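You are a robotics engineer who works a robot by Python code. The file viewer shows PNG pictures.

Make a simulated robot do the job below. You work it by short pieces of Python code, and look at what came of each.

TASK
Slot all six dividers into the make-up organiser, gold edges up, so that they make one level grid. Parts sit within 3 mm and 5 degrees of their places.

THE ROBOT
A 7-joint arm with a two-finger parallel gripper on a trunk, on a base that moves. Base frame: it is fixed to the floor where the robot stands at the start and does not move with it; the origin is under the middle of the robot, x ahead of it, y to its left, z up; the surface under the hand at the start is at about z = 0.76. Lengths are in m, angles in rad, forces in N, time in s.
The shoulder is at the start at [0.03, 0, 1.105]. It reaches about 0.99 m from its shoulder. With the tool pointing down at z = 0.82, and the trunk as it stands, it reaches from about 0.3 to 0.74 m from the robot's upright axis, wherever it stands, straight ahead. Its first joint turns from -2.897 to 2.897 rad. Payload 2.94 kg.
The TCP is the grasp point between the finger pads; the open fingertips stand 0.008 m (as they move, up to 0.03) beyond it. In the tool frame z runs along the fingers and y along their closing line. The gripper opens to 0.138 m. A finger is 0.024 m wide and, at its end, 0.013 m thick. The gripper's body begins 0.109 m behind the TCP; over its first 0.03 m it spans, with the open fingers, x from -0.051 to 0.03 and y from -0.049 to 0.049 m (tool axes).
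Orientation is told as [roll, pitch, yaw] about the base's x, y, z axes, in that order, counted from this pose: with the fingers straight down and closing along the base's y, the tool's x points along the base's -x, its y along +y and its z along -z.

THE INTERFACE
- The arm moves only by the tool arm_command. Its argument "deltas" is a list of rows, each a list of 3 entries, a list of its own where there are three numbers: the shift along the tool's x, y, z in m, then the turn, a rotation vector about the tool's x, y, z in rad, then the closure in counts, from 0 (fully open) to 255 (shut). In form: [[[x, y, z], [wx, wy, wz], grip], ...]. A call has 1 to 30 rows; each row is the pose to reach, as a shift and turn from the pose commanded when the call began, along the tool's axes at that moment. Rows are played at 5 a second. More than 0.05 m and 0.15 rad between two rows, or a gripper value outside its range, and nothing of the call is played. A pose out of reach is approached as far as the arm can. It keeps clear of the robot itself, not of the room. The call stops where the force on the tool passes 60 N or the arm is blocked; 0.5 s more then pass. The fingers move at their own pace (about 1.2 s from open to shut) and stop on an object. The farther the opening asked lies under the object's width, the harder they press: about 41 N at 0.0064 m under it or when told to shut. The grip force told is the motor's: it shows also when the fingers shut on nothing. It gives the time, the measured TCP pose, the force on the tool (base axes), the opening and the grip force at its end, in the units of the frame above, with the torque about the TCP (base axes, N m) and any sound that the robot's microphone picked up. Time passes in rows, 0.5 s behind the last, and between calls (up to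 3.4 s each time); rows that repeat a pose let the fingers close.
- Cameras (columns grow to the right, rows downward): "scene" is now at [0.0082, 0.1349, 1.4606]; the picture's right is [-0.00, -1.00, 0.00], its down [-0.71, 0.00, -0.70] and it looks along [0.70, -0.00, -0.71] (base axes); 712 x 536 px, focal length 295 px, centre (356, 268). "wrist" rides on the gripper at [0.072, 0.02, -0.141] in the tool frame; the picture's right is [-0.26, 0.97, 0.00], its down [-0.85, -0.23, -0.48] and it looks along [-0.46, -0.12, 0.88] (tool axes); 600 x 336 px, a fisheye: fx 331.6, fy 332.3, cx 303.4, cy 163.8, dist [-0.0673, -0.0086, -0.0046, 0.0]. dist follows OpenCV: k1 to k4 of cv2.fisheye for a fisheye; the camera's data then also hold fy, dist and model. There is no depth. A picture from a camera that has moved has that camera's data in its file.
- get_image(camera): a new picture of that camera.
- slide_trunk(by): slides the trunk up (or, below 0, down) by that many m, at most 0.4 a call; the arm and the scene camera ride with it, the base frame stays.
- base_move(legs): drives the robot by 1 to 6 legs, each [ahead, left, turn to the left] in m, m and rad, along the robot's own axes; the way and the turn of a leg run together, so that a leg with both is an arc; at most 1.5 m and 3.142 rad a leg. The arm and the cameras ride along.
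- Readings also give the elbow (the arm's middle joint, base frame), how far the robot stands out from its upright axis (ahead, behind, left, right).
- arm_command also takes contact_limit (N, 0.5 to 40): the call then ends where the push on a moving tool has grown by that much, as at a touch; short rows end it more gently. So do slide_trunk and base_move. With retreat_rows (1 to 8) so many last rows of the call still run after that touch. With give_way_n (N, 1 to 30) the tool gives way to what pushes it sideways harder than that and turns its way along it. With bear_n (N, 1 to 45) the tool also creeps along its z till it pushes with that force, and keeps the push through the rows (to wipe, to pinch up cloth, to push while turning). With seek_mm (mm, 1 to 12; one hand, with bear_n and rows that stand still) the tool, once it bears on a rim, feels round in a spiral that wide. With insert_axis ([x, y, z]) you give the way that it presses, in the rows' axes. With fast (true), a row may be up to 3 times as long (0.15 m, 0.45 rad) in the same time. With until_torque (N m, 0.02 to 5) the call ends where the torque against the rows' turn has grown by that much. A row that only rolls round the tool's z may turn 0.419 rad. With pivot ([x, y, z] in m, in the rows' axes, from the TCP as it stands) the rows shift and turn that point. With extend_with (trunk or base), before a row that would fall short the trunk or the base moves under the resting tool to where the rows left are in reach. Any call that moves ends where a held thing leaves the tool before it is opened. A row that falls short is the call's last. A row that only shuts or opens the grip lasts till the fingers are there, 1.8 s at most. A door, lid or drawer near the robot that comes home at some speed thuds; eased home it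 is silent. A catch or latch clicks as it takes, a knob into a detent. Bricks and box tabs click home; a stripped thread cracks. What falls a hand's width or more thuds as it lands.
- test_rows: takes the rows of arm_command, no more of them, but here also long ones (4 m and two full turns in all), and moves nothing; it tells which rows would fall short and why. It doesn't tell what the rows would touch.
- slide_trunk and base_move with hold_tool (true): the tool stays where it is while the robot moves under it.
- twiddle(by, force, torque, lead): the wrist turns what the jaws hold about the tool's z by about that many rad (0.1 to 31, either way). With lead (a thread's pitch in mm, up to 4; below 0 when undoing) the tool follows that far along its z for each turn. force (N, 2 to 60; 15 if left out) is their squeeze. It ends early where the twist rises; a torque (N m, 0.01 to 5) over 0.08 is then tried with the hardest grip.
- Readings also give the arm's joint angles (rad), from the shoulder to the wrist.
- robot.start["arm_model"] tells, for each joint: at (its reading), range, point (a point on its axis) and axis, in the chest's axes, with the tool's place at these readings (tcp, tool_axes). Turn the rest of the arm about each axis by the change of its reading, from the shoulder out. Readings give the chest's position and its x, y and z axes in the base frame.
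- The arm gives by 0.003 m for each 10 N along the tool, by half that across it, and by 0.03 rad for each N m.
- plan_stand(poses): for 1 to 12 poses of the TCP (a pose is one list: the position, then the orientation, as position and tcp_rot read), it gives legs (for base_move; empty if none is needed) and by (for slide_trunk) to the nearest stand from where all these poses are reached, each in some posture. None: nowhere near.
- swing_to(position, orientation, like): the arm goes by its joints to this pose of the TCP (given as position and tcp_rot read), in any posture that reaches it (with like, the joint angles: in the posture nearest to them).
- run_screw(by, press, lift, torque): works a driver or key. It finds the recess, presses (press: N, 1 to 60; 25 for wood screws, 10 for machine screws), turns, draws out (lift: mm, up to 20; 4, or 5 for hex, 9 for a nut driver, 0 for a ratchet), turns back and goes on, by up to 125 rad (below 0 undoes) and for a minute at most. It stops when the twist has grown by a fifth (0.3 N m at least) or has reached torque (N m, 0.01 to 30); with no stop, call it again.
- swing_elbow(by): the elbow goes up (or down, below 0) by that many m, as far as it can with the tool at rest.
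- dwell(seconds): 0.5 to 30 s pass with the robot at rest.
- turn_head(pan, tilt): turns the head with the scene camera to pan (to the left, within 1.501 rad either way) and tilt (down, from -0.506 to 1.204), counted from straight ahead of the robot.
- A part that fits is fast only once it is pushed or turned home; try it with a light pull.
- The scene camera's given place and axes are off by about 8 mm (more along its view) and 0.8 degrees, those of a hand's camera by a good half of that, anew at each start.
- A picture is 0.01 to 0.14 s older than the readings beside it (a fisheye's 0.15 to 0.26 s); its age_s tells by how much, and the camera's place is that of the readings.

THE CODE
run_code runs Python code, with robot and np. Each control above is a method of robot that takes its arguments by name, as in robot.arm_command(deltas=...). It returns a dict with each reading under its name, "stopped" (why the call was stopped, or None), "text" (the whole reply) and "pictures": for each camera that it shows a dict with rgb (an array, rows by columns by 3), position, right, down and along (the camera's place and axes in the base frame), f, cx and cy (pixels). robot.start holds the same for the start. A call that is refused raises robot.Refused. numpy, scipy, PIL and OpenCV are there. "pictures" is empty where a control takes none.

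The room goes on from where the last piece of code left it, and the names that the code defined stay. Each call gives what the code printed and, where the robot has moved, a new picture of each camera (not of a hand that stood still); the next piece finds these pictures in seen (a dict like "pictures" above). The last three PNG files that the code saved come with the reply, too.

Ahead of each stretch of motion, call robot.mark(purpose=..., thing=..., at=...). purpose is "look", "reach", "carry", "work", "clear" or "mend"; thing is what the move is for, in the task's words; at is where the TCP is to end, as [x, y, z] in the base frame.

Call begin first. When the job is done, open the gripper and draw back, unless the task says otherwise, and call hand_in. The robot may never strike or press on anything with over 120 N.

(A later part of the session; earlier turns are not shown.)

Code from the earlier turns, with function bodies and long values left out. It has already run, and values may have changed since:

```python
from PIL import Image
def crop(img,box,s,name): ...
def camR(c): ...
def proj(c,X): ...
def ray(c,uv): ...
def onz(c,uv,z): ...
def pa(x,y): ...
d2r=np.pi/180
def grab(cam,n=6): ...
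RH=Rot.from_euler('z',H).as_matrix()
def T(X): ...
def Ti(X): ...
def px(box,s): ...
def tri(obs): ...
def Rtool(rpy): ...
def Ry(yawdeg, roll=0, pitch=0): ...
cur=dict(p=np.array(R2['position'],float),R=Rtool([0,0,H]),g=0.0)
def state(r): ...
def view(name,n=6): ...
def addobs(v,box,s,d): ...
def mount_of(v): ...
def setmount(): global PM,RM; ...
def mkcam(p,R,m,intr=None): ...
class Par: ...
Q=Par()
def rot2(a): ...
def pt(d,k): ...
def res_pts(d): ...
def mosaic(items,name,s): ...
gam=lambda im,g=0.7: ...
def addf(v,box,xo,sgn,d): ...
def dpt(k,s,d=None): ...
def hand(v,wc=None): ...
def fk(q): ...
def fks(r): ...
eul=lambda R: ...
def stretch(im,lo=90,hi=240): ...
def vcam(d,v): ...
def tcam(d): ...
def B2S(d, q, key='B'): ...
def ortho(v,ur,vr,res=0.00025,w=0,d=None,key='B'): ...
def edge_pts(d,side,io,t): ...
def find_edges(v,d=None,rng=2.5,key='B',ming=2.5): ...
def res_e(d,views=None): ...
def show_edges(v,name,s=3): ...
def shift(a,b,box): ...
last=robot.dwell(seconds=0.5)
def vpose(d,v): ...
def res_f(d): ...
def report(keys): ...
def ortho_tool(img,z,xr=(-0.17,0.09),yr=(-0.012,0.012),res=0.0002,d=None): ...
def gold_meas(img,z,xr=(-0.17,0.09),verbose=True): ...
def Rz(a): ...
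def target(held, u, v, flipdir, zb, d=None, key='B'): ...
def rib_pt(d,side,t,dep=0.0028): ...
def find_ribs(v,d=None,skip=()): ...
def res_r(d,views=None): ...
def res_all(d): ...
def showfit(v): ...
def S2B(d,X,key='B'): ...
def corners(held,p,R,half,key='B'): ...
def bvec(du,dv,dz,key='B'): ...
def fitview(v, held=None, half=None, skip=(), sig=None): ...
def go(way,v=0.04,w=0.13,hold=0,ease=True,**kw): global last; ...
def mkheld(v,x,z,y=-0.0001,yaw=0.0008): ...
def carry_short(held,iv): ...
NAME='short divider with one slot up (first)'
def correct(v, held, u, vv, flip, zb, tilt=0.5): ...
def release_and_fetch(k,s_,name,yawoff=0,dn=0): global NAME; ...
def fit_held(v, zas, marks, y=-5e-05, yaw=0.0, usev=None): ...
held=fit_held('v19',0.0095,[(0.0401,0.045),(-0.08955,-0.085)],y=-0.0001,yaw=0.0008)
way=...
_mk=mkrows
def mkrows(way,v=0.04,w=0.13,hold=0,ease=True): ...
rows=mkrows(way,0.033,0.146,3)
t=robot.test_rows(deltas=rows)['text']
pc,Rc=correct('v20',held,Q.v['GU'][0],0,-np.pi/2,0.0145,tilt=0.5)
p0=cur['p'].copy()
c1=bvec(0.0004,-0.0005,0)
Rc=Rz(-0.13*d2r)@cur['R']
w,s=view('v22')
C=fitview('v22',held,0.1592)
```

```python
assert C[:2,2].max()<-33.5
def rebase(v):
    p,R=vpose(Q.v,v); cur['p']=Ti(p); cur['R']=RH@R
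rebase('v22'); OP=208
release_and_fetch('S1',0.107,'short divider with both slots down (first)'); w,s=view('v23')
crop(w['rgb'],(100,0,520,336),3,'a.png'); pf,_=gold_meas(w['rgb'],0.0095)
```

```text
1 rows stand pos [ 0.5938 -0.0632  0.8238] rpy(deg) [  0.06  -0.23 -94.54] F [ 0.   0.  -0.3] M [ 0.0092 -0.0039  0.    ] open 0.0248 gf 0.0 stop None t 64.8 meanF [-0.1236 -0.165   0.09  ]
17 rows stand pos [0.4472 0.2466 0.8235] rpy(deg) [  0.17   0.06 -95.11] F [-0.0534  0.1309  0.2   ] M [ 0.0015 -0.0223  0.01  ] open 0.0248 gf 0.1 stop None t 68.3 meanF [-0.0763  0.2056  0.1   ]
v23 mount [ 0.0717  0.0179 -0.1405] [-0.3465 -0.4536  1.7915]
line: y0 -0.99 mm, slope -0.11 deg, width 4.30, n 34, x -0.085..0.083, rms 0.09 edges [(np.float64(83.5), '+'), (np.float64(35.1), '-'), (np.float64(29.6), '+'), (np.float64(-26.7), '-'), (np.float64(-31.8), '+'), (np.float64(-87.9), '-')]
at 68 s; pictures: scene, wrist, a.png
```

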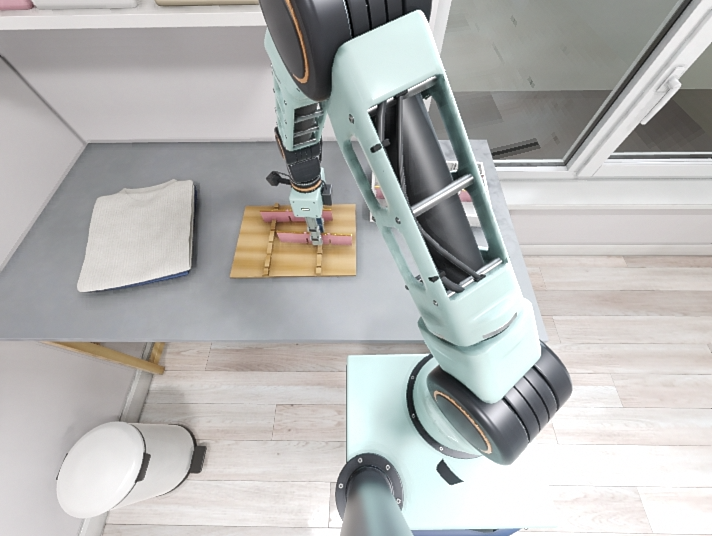

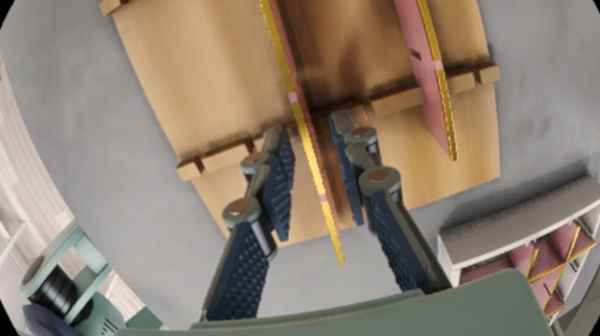

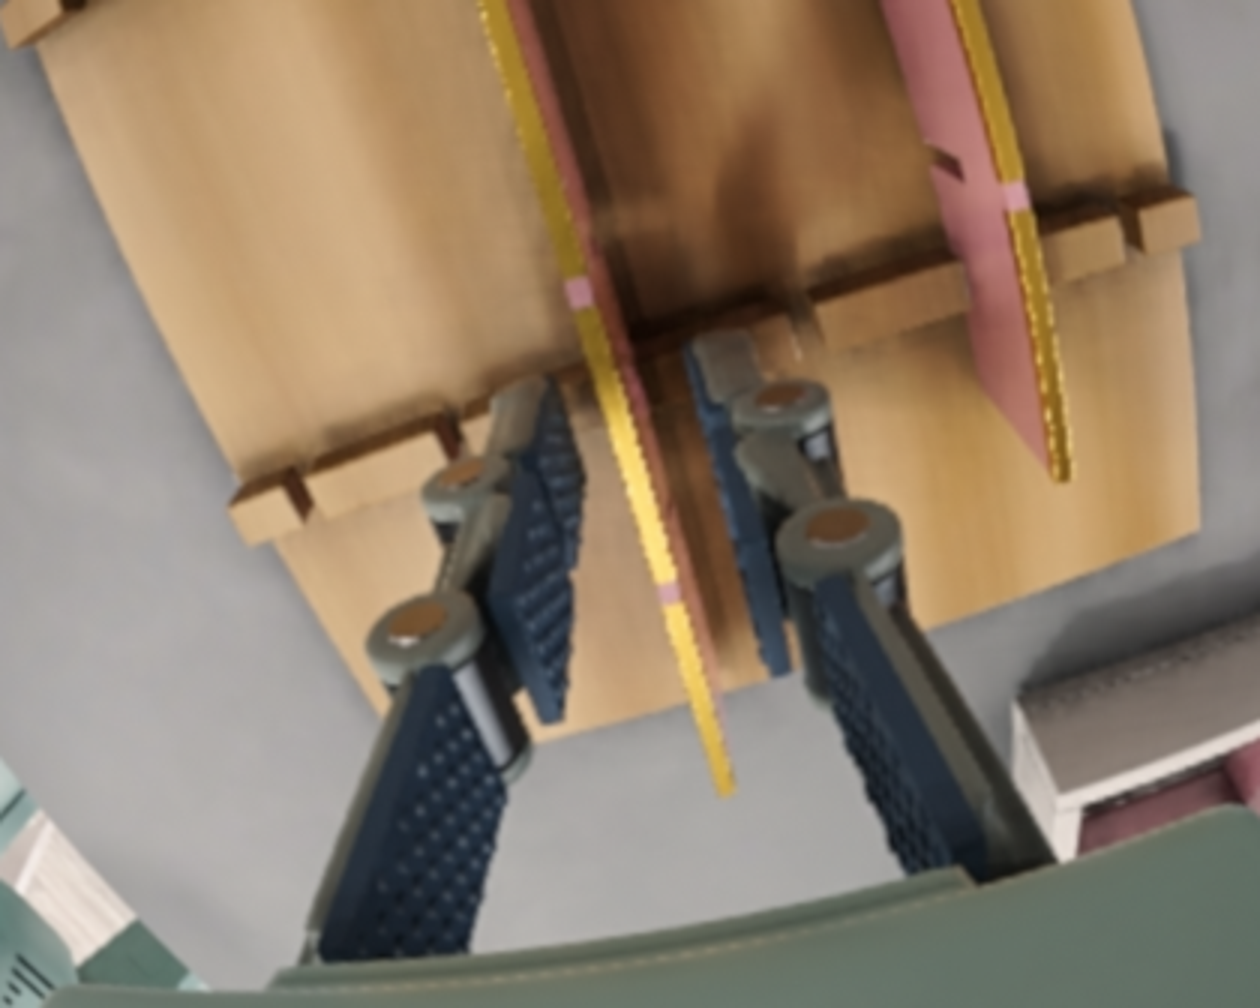

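```python
held=fit_held('v23',0.0095,[(0.03235,0.0222),(-0.02925,-0.0399),(-0.0879,-0.0992)])
go([(cur['p'],cur['R'],255)])
assert 0.003<last['opening']<0.005
carry_short(held,3); w,s=view('v24')
crop(w['rgb'],(60,0,560,336),3,'a.png')
gold_meas(w['rgb'],0.0095); gold_meas(w['rgb'],0.0095,xr=(0.02,0.09))
C=fitview('v24',held,0.0992)
```

```text
held [ 9.7393 10.9782] z prior 10.5098521202871 pitch -0.06379107441098553 res [ 0.1585  0.3747 -0.533   0.7806]
1 rows stand pos [0.4473 0.2467 0.8233] rpy(deg) [  0.17   0.06 -95.11] F [-0.2378  0.2085  0.8   ] M [-0.0015  0.0223 -0.03  ] open 0.0036 gf 38.6 stop None t 69.3 meanF [-0.3419 -0.1166 -0.17  ]
[ 0.6179 -0.1567  0.8797] [ 0.      0.0638 -4.6936]
21 rows stand pos [ 0.6191 -0.1572  0.8769] rpy(deg) [ 0.06  0.29 -4.76] F [ 0.4316  0.2525 -0.5   ] M [ 0.0015 -0.0223  0.    ] open 0.0036 gf 38.4 stop None t 73.9 meanF [-0.2406  0.0469 -0.49  ]
v24 mount [ 0.0753  0.0194 -0.1392] [-0.3499 -0.455   1.7941]
line: y0 -0.61 mm, slope 0.72 deg, width 3.70, n 15, x -0.005..0.079, rms 0.19 edges [(np.float64(83.0), '+'), (np.float64(34.6), '-'), (np.float64(29.6), '+'), (np.float64(-5.3), '-')]
line: y0 0.27 mm, slope -0.10 deg, width 3.70, n 11, x 0.039..0.079, rms 0.04 edges [(np.float64(83.1), '+'), (np.float64(34.6), '-'), (np.float64(29.6), '+')]
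e [-0.6261 -1.1387  2.0542 -0.0266 -3.9739 -2.4242] sd [0.2713 0.1903 0.2026 0.9888 2.1002 0.8899]
v24 [('fo', 50, -0.21), ('fi', 36, -0.2), ('lo', 30, -0.22), ('li', 25, -0.21), ('ro', 45, -0.13), ('ri', 36, -0.12)]
[('f1', 4.8, -0.3)]
[ 0.618  -0.158   0.8785] [ 0.1124 -0.0204 -4.9116]
[[-98.9419 -85.707   16.7303]
 [ 99.4565 -86.4624  17.0218]
 [-99.0128 -85.8008  64.7302]
 [ 99.3856 -86.5562  65.0217]]
at 74 s; pictures: scene, wrist, a.png
```

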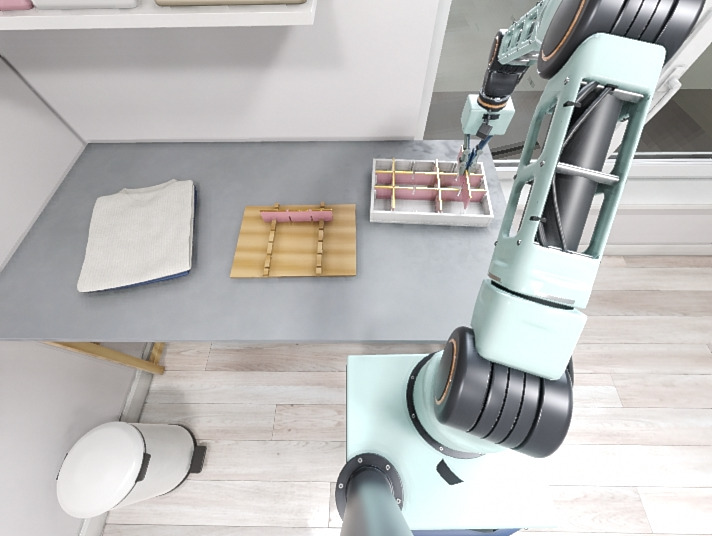

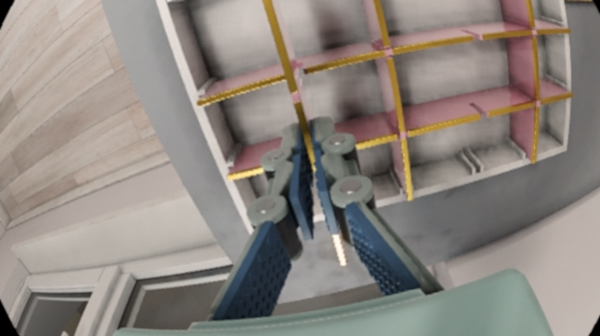

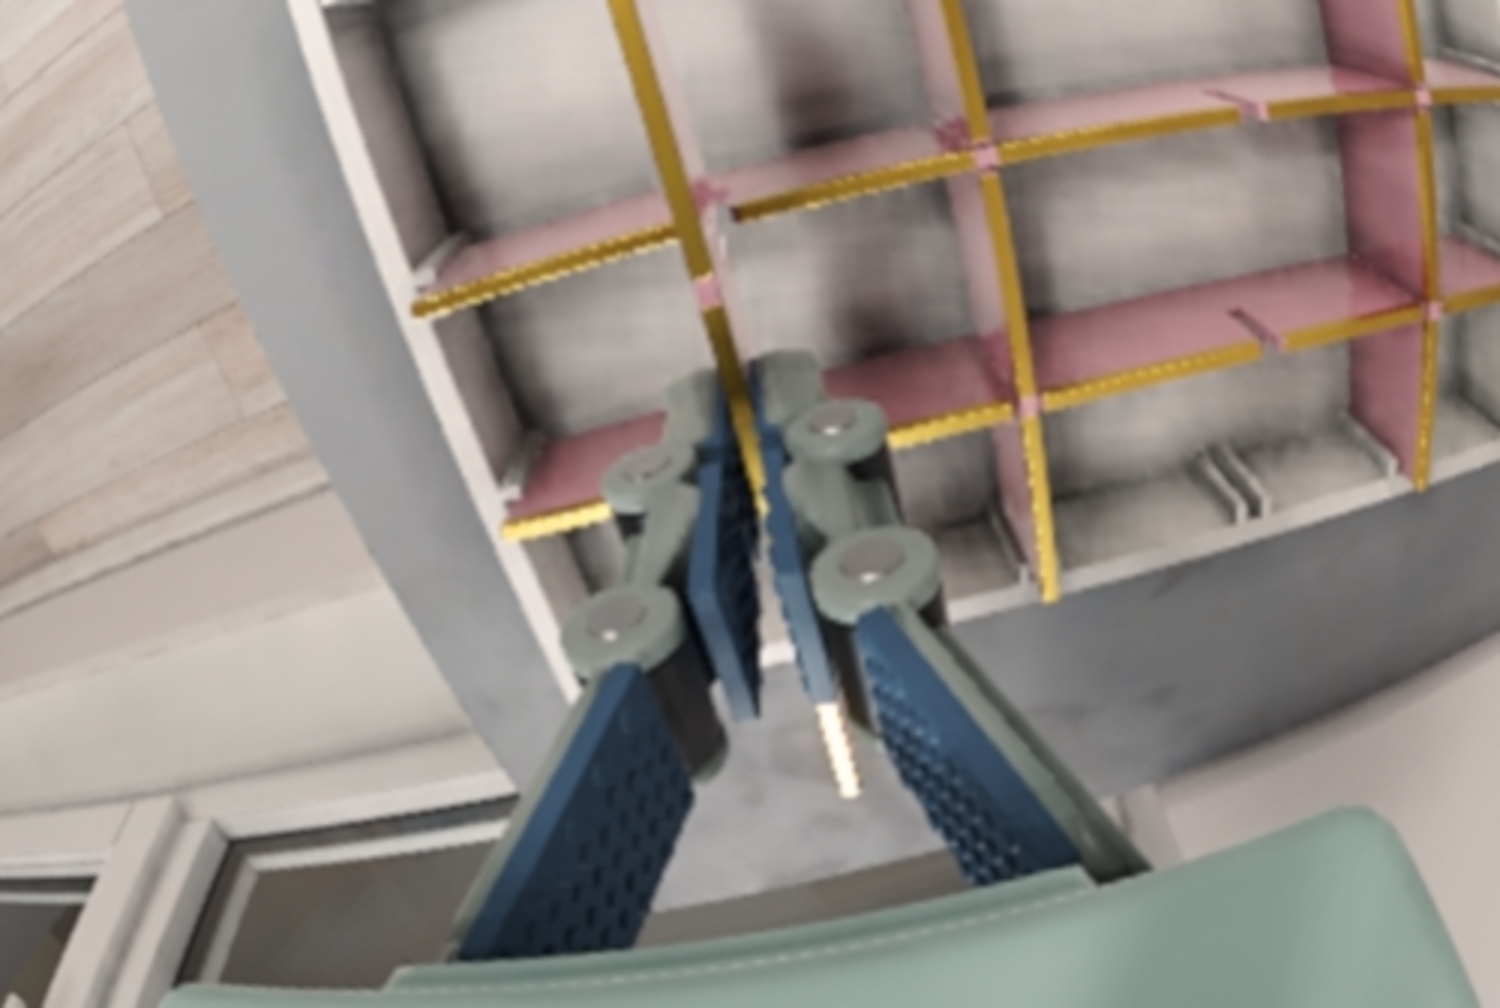

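```python
def grid_ortho(v,name,w=0.0118,ur=(-0.115,0.115),vr=(-0.175,0.175),res=0.00025):
    im=ortho(v,ur,vr,res,w=w).copy()
    for u in Q.v['GU']:
        y=int(round((ur[1]-u)/res)); im[y,::3]=(0,0,255)
    for vv in Q.v['GV']:
        x=int(round((vr[1]-vv)/res))
        if 0<=x<im.shape[1]: im[::3,x]=(0,0,255)
    Image.fromarray(im).save(name)
grid_ortho('v24','a.png',ur=(-0.06,0.11),vr=(-0.175,0.06),res=0.00016)
```

```text
at 74 s; pictures: a.png
```

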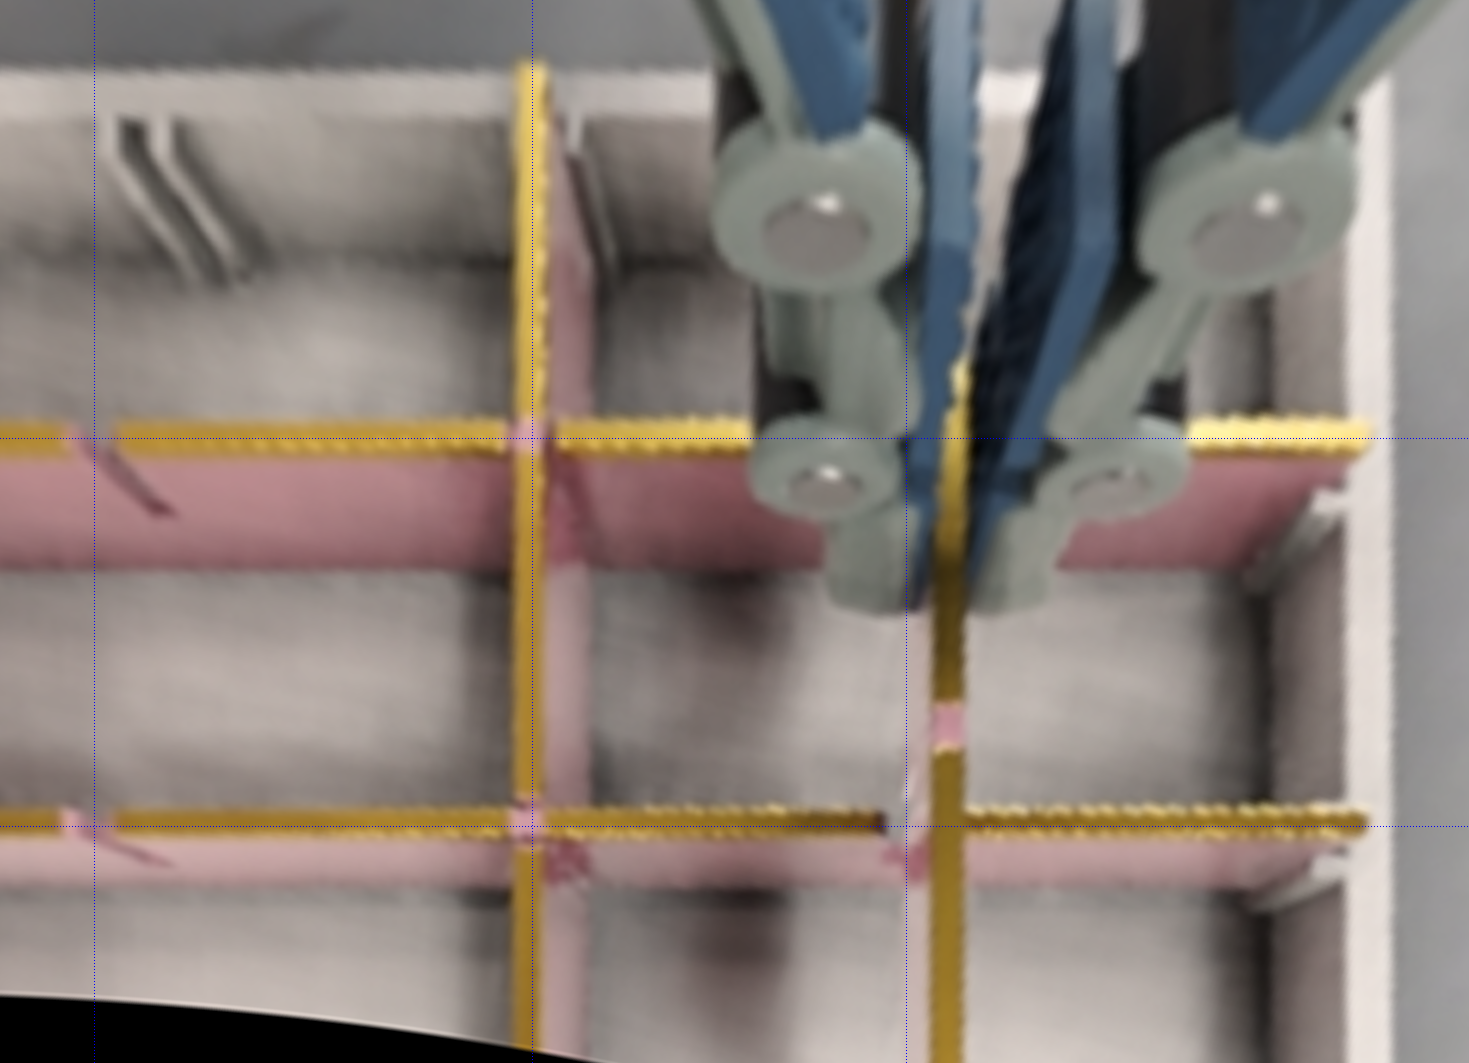

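```python
held.update(x=0.0095,y=0.00015,yaw=0.0)
pc,Rc=correct('v24',held,0.0002,Q.v['GV'][3]+0.0002,0,0.0145,tilt=0.0)
Rc=Rz(-0.06*d2r)@Rc
go([(pc,Rc,255),(pc+[0,0,-0.001],Rc,255),(pc+[0,0,-0.054],Rc,255)],v=0.004,w=0.004,ease=False,hold=2,contact_limit=4); w,s=view('v25')
crop(w['rgb'],(60,0,560,336),3,'a.png')
C=fitview('v25',held,0.0992)
```

```text
correction mm [-0.2008  1.1761 -2.3765] deg [-0.      0.      0.2181]
17 rows stand pos [ 0.6178 -0.1561  0.8242] rpy(deg) [-0.06  0.23 -4.76] F [-0.1844  0.0775  1.1   ] M [-0.0494 -0.066   0.06  ] open 0.0036 gf 38.1 stop stopped in row 16: the force on the tool changed by as much as was asked; the commanded pose now lies on the row's line, as far along as the tool got t 77.6 meanF 
v25 mount [ 0.0729  0.021  -0.1415] [-0.3502 -0.4542  1.7946]
e [-1.0543 -1.0058  0.7524  0.8186  0.3984 -0.8098] sd [0.2392 0.2003 0.2577 0.9417 1.1822 0.8788]
v25 [('fo', 52, -0.21), ('fi', 37, -0.22), ('li', 6, -0.15), ('ro', 45, -0.1), ('ri', 36, -0.04)]
[('f1', 4.8, -0.3), ('f3', 2.1, 2.25)]
[ 0.6175 -0.156   0.8257] [ 0.0494  0.1822 -4.8275]
[[-99.5133 -83.8138 -35.7473]
 [ 98.8857 -84.2777 -36.1575]
 [-99.4142 -83.8554  12.2526]
 [ 98.9849 -84.3193  11.8424]]
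at 78 s; pictures: scene, wrist, a.png
```

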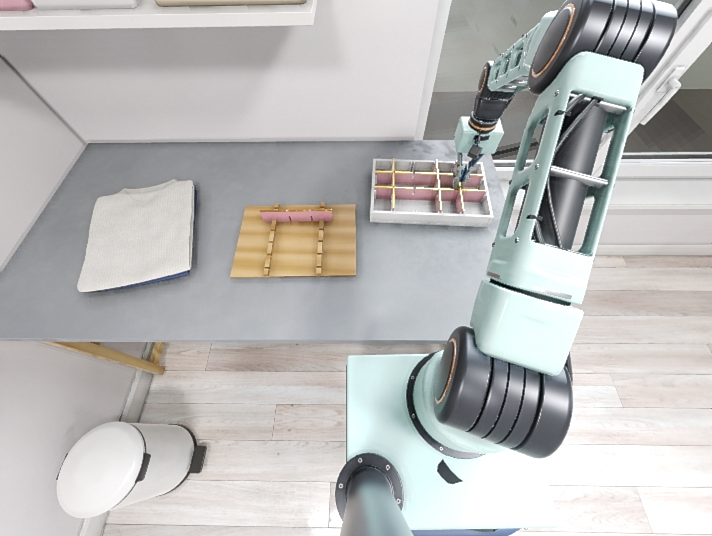

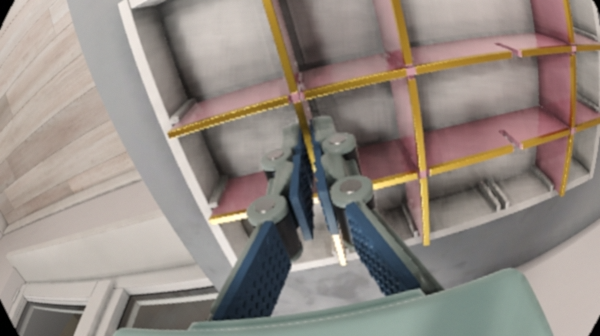

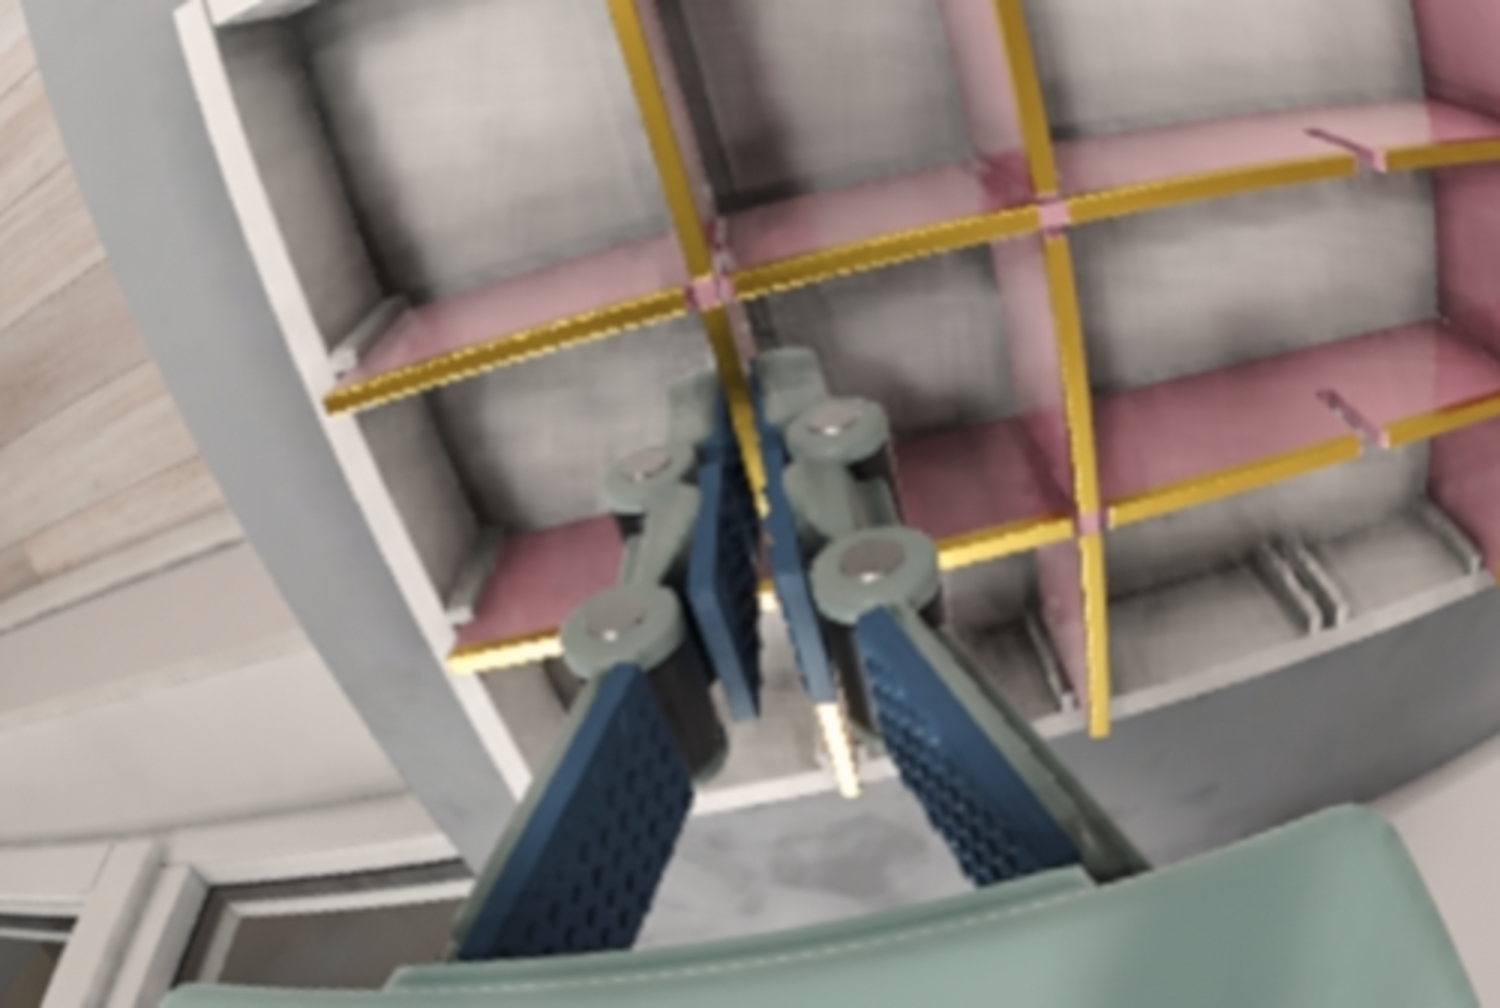

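```python
assert C[:2,2].max()<-33.5
rebase('v25')
release_and_fetch('S3',0.105,'short divider with both slots down (last)'); w,s=view('v26')
crop(w['rgb'],(100,0,520,336),3,'a.png'); pf,_=gold_meas(w['rgb'],0.0095)
```

```text
1 rows stand pos [ 0.6177 -0.1561  0.8242] rpy(deg) [ 0.    0.11 -4.7 ] F [-0.5919  0.1404 -0.1   ] M [ 0.0223  0.0015 -0.03  ] open 0.0249 gf 0.1 stop None t 78.6 meanF [ 0.1169 -0.0058 -0.05  ]
21 rows stand pos [0.5272 0.3067 0.8244] rpy(deg) [  0.29  -0.11 -90.01] F [ 0.1791  0.684  -0.2   ] M [ 0.0092 -0.0039  0.    ] open 0.0249 gf 0.0 stop None t 82.9 meanF [ 0.5526 -0.1564 -0.74  ]
v26 mount [ 0.0739  0.0181 -0.1402] [-0.3459 -0.4552  1.7916]
line: y0 0.58 mm, slope 0.45 deg, width 4.30, n 37, x -0.089..0.079, rms 0.08 edges [(np.float64(82.7), '+'), (np.float64(30.5), '-'), (np.float64(25.1), '+'), (np.float64(-30.6), '-'), (np.float64(-36.1), '+')]
at 83 s; pictures: scene, wrist, a.png
```

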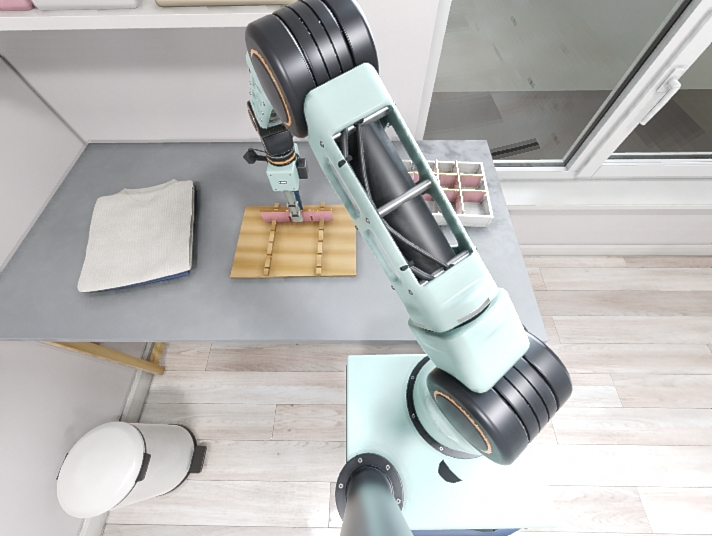

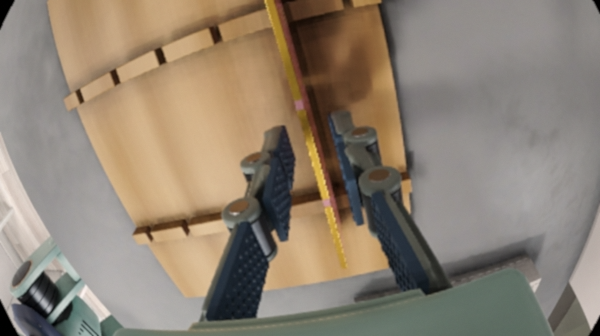

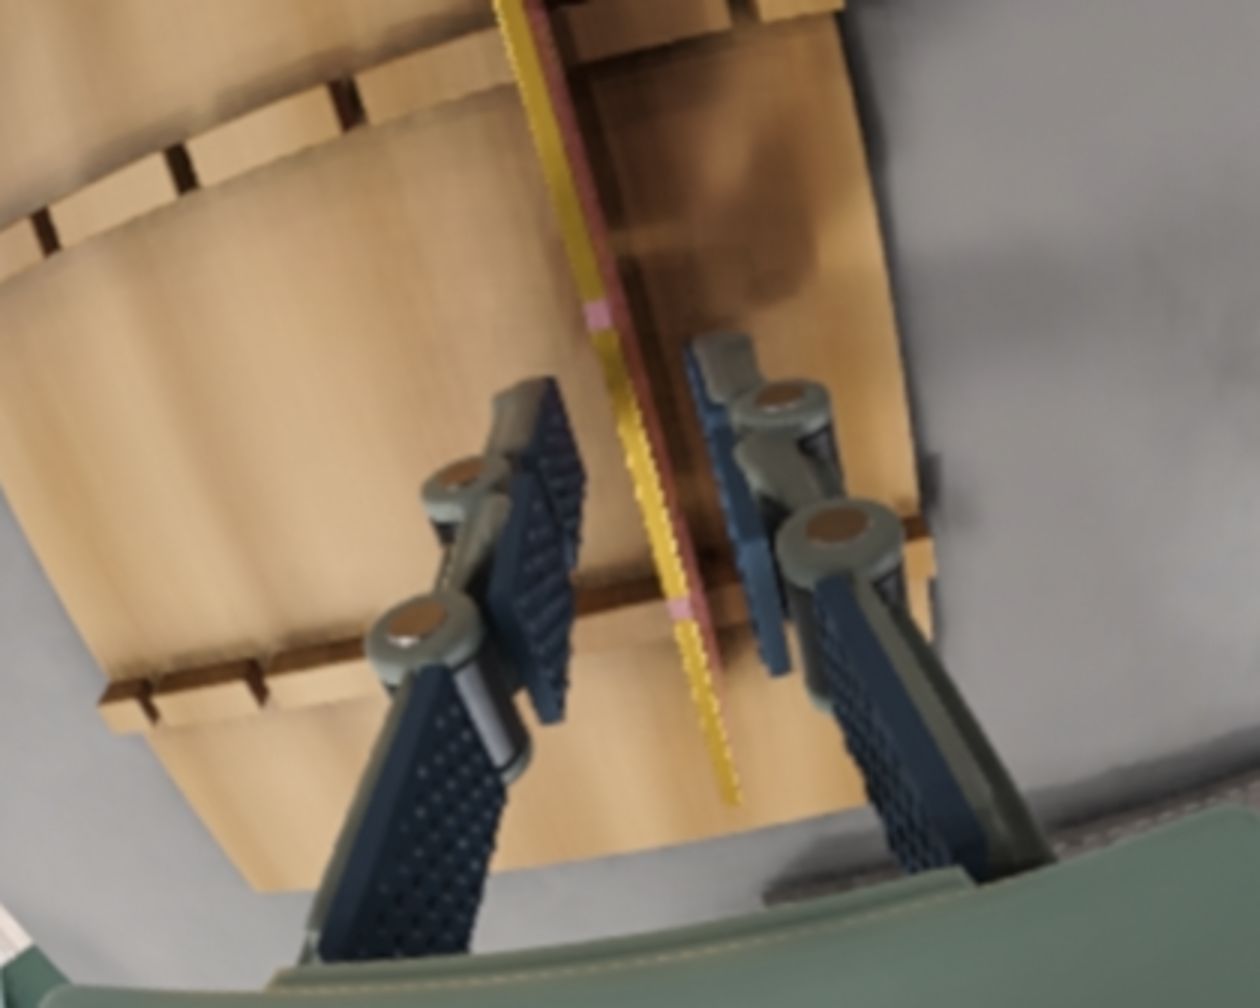

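```python
held=fit_held('v26',0.0095,[(0.0278,0.0222),(-0.03335,-0.0399)])
go([(cur['p'],cur['R'],255)])
assert 0.003<last['opening']<0.005
carry_short(held,1); w,s=view('v27')
crop(w['rgb'],(60,0,560,336),3,'a.png')
gold_meas(w['rgb'],0.0095); gold_meas(w['rgb'],0.0095,xr=(0.02,0.09))
C=fitview('v27',held,0.0992)
grid_ortho('v27','b.png',ur=(-0.06,0.11),vr=(-0.075,0.175),res=0.00017)
```

```text
held [ 5.0329 11.4654] z prior 11.280721709348907 pitch 0.12042882931301248 res [ 0.2654 -0.2657  0.3077]
1 rows stand pos [0.5274 0.3067 0.8242] rpy(deg) [  0.29   0.   -90.01] F [ 1.4068 -0.2661  1.    ] M [0.0708 0.0136 0.    ] open 0.0042 gf 38.6 stop None t 83.9 meanF [-0.0543 -0.1291  0.04  ]
[ 0.6238 -0.0268  0.8802] [ 0.     -0.1204 -4.6936]
20 rows stand pos [ 0.6234 -0.027   0.8789] rpy(deg) [ 0.06 -0.34 -4.76] F [ 0.6788  0.5824 -1.    ] M [-0.0015  0.0223  0.    ] open 0.0042 gf 38.5 stop None t 88.0 meanF [ 0.2891 -0.0348 -0.51  ]
v27 mount [ 0.073   0.0204 -0.1401] [-0.348  -0.4536  1.7914]
line: y0 0.21 mm, slope -0.07 deg, width 3.70, n 12, x 0.035..0.079, rms 0.04 edges [(np.float64(83.1), '+'), (np.float64(29.9), '-'), (np.float64(-58.9), '+')]
line: y0 0.21 mm, slope -0.07 deg, width 3.70, n 12, x 0.035..0.079, rms 0.04 edges [(np.float64(83.1), '+'), (np.float64(29.9), '-')]
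e [-1.6474 -0.9128 -0.1396  0.1607 -1.0342 -0.6812] sd [0.1792 0.1692 0.1079 0.8916 1.0093 0.7123]
v27 [('no', 29, -0.24), ('ni', 16, -0.61), ('fo', 45, -0.15), ('fi', 41, -0.26), ('lo', 33, -0.25), ('li', 27, -0.18), ('ro', 45, -0.15), ('ri', 39, -0.04)]
[]
[ 0.6224 -0.0271  0.8787] [ 0.0866 -0.424  -4.7344]
[[-100.2474   44.7164   16.0272]
 [  98.1497   44.5755   17.0785]
 [-100.5018   44.6441   64.0265]
 [  97.8953   44.5032   65.0778]]
at 88 s; pictures: scene, wrist, a.png, b.png
```

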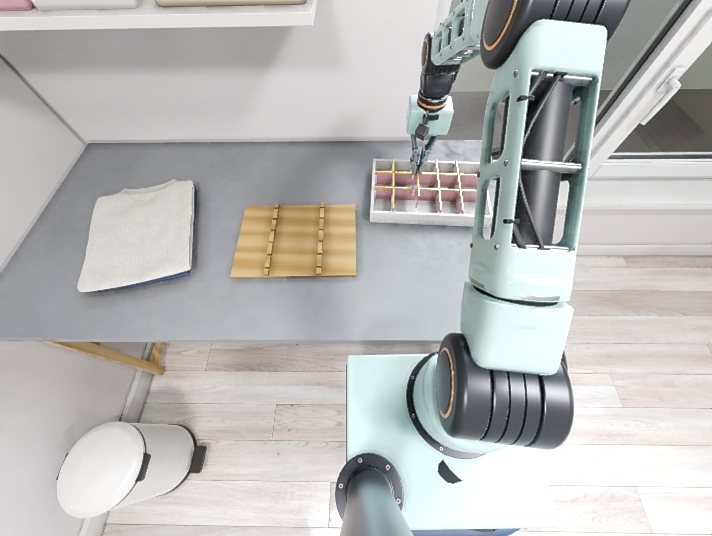

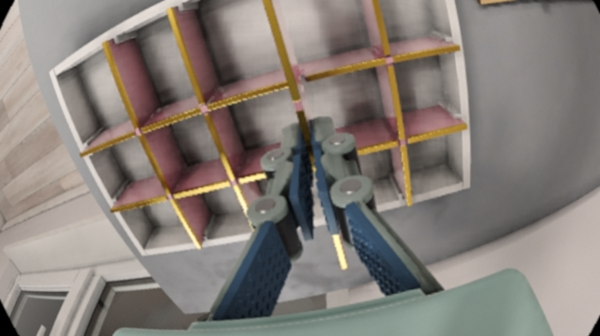

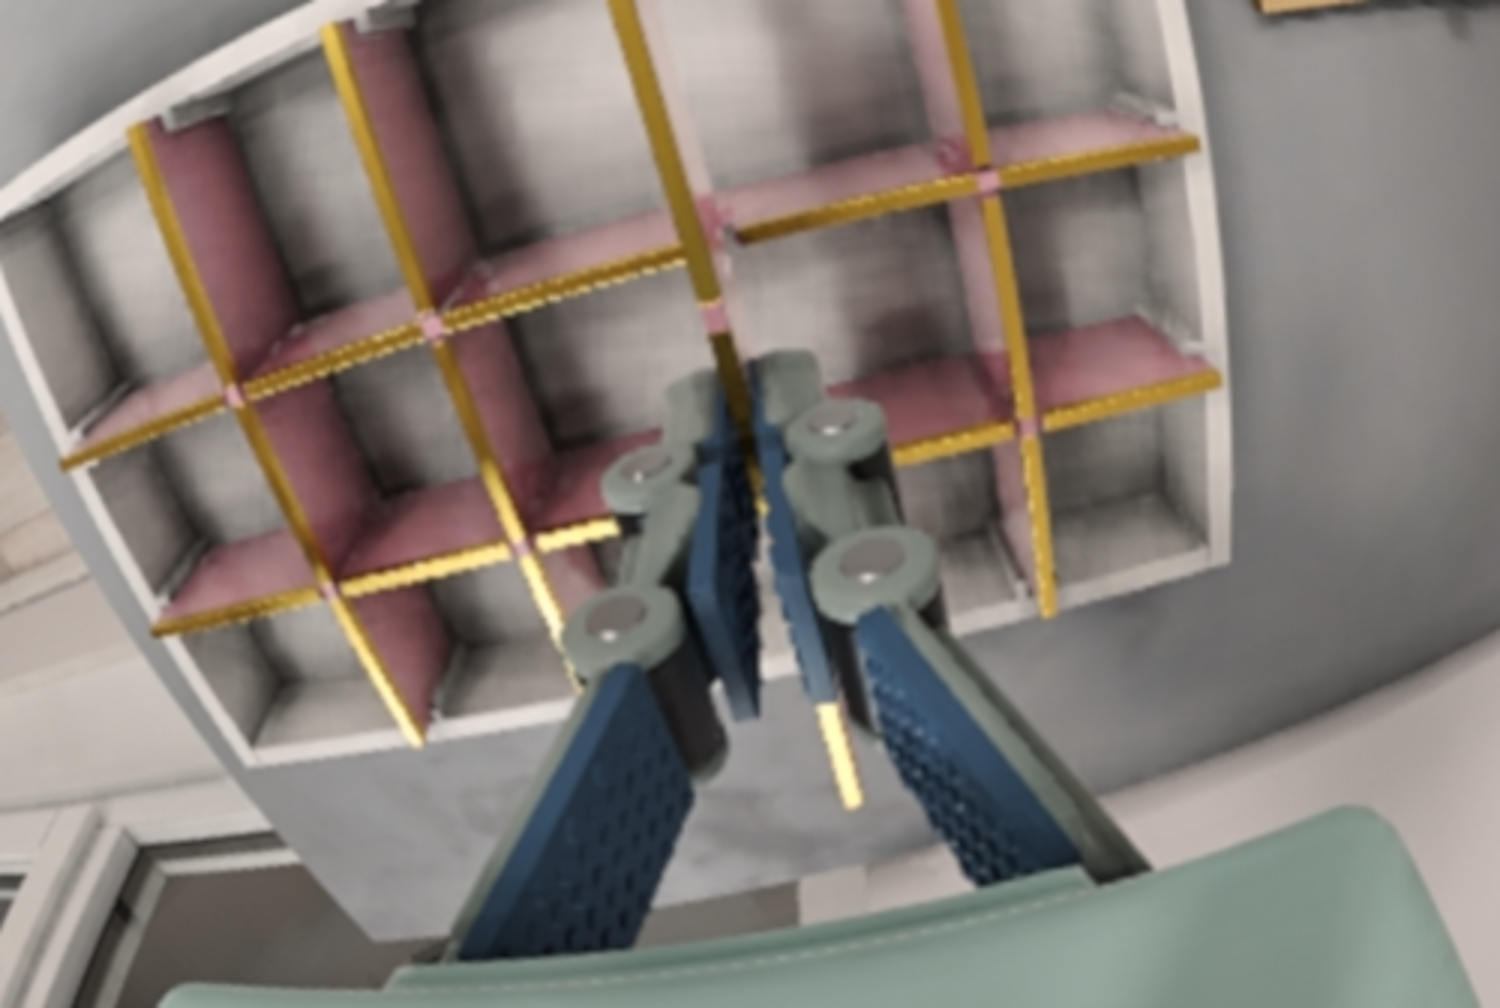

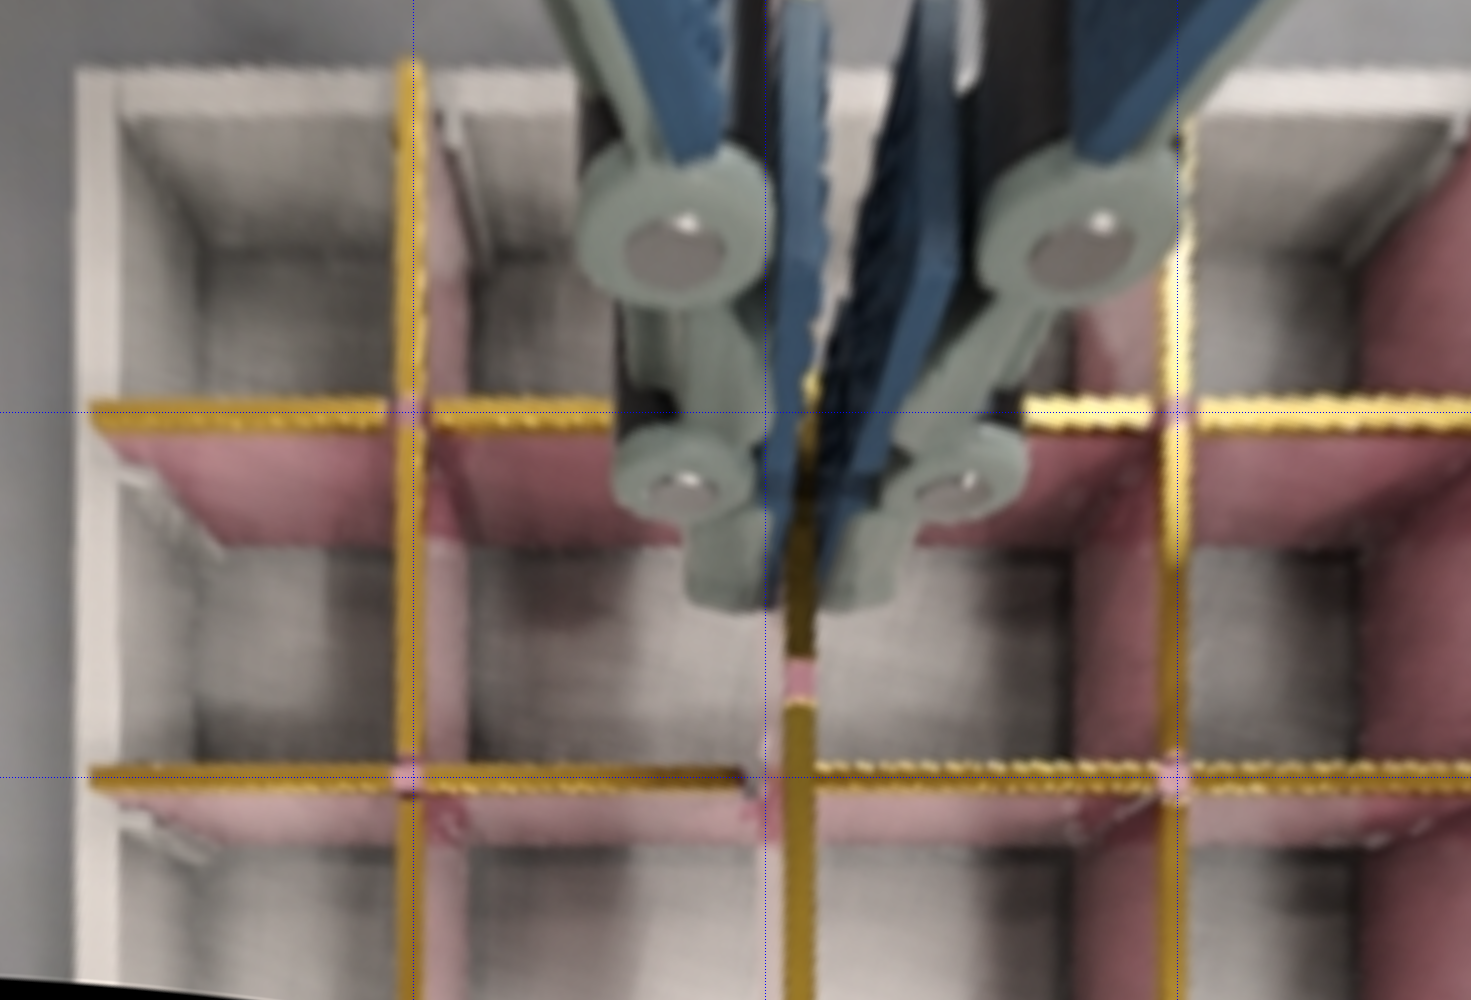

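```python
held.update(x=0.0049,y=0.00015,yaw=0.0)
pc,Rc=correct('v27',held,0.0,Q.v['GV'][1]+0.0001,0,0.0145,tilt=0.0)
go([(pc,cur['R'],255),(pc+[0,0,-0.001],cur['R'],255),(pc+[0,0,-0.054],cur['R'],255)],v=0.004,w=0.004,ease=False,hold=2,contact_limit=4); w,s=view('v28')
crop(w['rgb'],(60,0,560,336),3,'a.png')
C=fitview('v28',held,0.0992)
```

```text
correction mm [ 0.9315  0.1505 -2.0542] deg [-0.      0.      0.0405]
17 rows stand pos [ 0.6251 -0.0261  0.8597] rpy(deg) [-0.   -0.4  -4.81] F [-0.4075  0.0628  0.    ] M [-0.0233 -0.0553 -0.02  ] open 0.0042 gf 38.3 stop stopped in row 7: the force on the tool changed by as much as was asked; the commanded pose now lies on the row's line, as far along as the tool got t 90.0 meanF 
v28 mount [ 0.074   0.0203 -0.1416] [-0.3487 -0.4525  1.7938]
e [-1.0483 -1.5553 -0.1557 -0.0027 -0.9318  0.4329] sd [0.1573 0.1542 0.1022 0.8495 0.9357 0.7064]
v28 [('no', 29, -0.25), ('ni', 24, -0.53), ('fo', 42, -0.14), ('fi', 41, -0.26), ('lo', 32, -0.21), ('li', 27, -0.08), ('ro', 44, -0.16), ('ri', 38, -0.03)]
[]
[ 0.6242 -0.0268  0.8602] [ 0.0673 -0.4718 -4.7841]
[[-98.3453  45.4118  -2.5487]
 [100.0507  45.0988  -1.3319]
 [-98.6398  45.3559  45.4503]
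 [ 99.7562  45.0428  46.6672]]
at 90 s; pictures: scene, wrist, a.png
```

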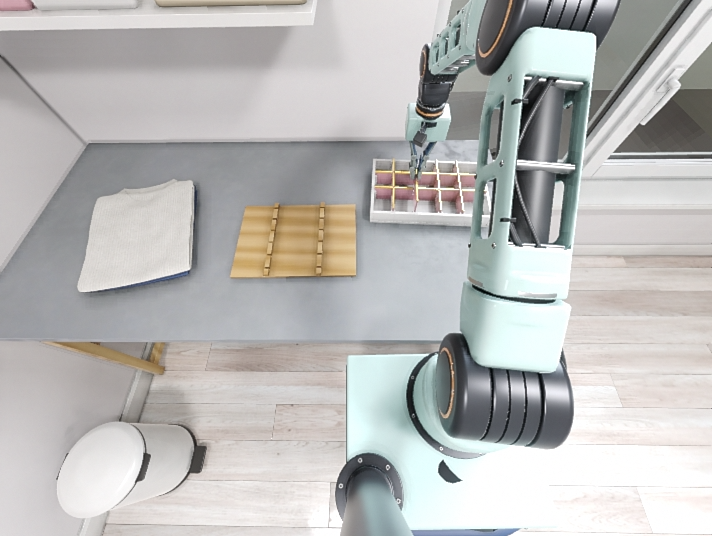

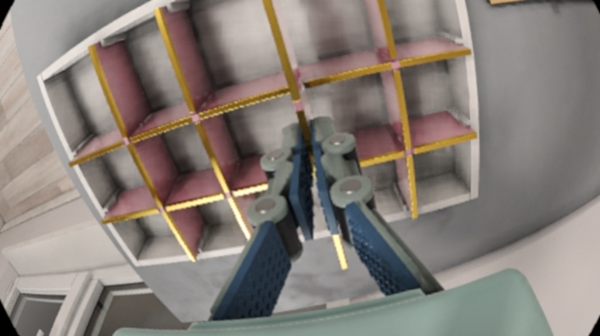

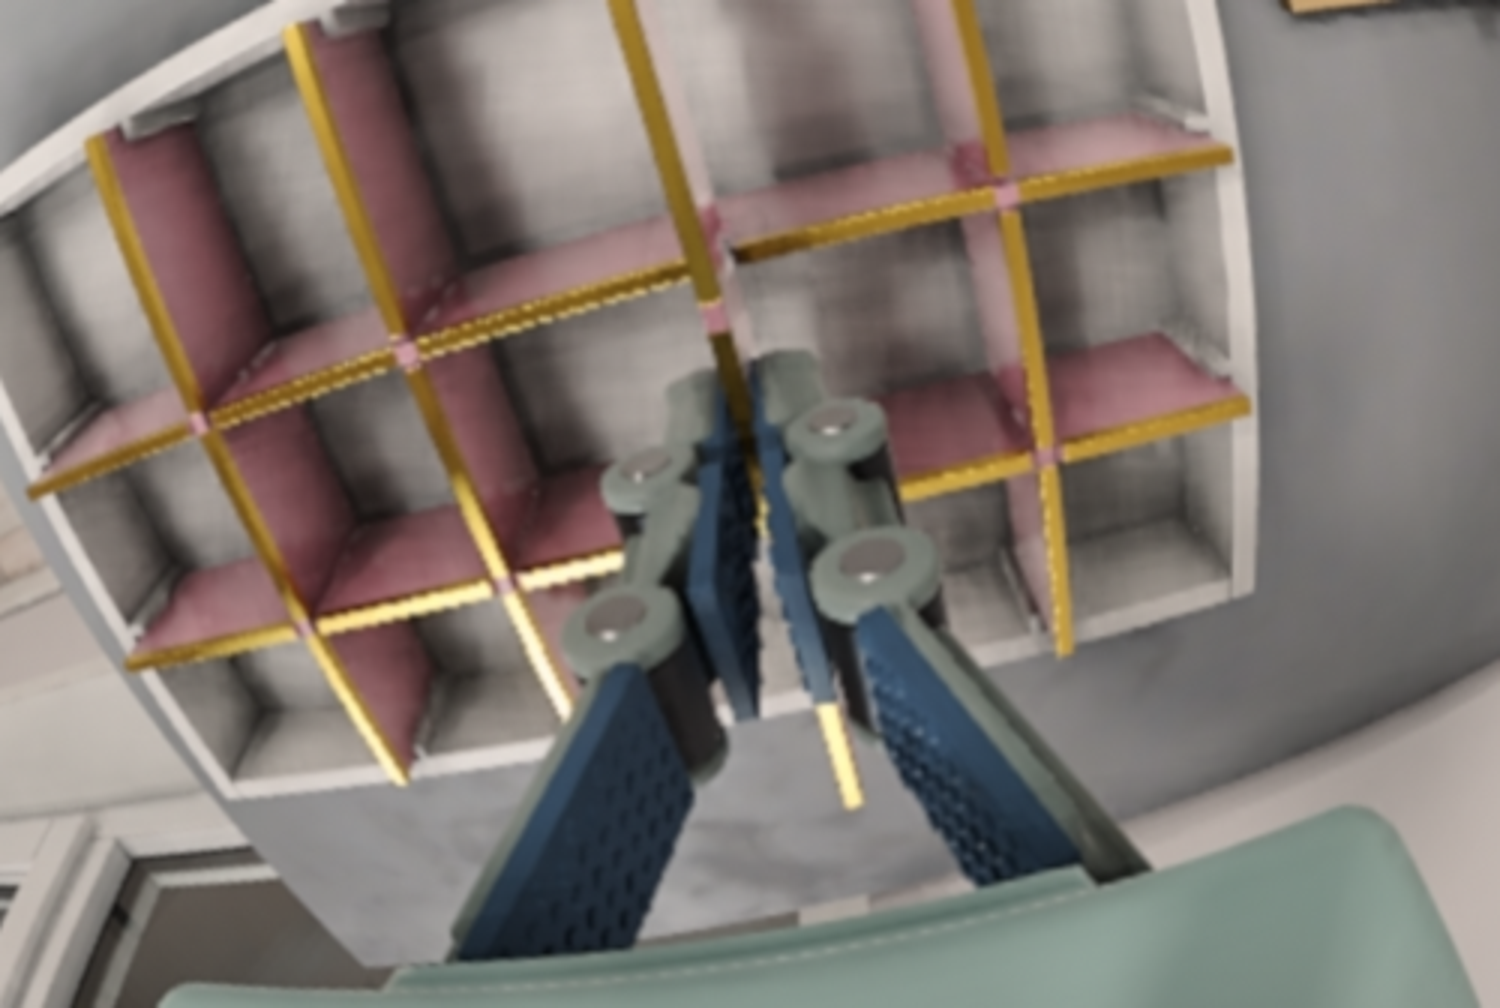

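```python
p0=cur['p'].copy(); c1=bvec(-0.0008,-0.0002,0)
robot.mark(purpose='carry',thing=NAME,at=(p0+c1+[0,0,-0.034]).tolist())
go([(p0+c1+[0,0,0.0002],cur['R'],255),(p0+c1+[0,0,-0.001],cur['R'],255),(p0+c1+[0,0,-0.0375],cur['R'],255)],v=0.003,w=0.004,ease=False,hold=2,contact_limit=4); w,s=view('v29')
crop(w['rgb'],(60,0,560,336),3,'a.png')
C=fitview('v29',held,0.0992)
```

```text
15 rows stand pos [ 0.6257 -0.0261  0.8254] rpy(deg) [ 0.   -0.06 -4.76] F [ 0.1069 -0.2619 -1.1   ] M [0.0131 0.0053 0.    ] open 0.0042 gf 38.7 stop stopped in row 14: the force on the tool changed by as much as was asked; the commanded pose now lies on the row's line, as far along as the tool got t 93.4 meanF 
v29 mount [ 0.0736  0.0193 -0.1427] [-0.3453 -0.4541  1.7934]
e [-1.3364 -0.8748 -0.428  -0.5184 -1.9413 -1.3835] sd [0.1322 0.133  0.0951 0.8068 0.8705 0.7203]
v29 [('no', 31, -0.3), ('ni', 23, -0.59), ('fo', 45, -0.14), ('fi', 38, -0.25), ('lo', 33, -0.26), ('li', 27, -0.21), ('ro', 43, -0.08), ('ri', 38, 0.03)]
[]
[ 0.6245 -0.0269  0.8262] [-0.0406 -0.1465 -4.8369]
[[-98.3852  45.3938 -36.0319]
 [100.0141  44.8972 -35.9416]
 [-98.407   45.4279  11.968 ]
 [ 99.9923  44.9313  12.0584]]
at 93 s; pictures: scene, wrist, a.png
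```

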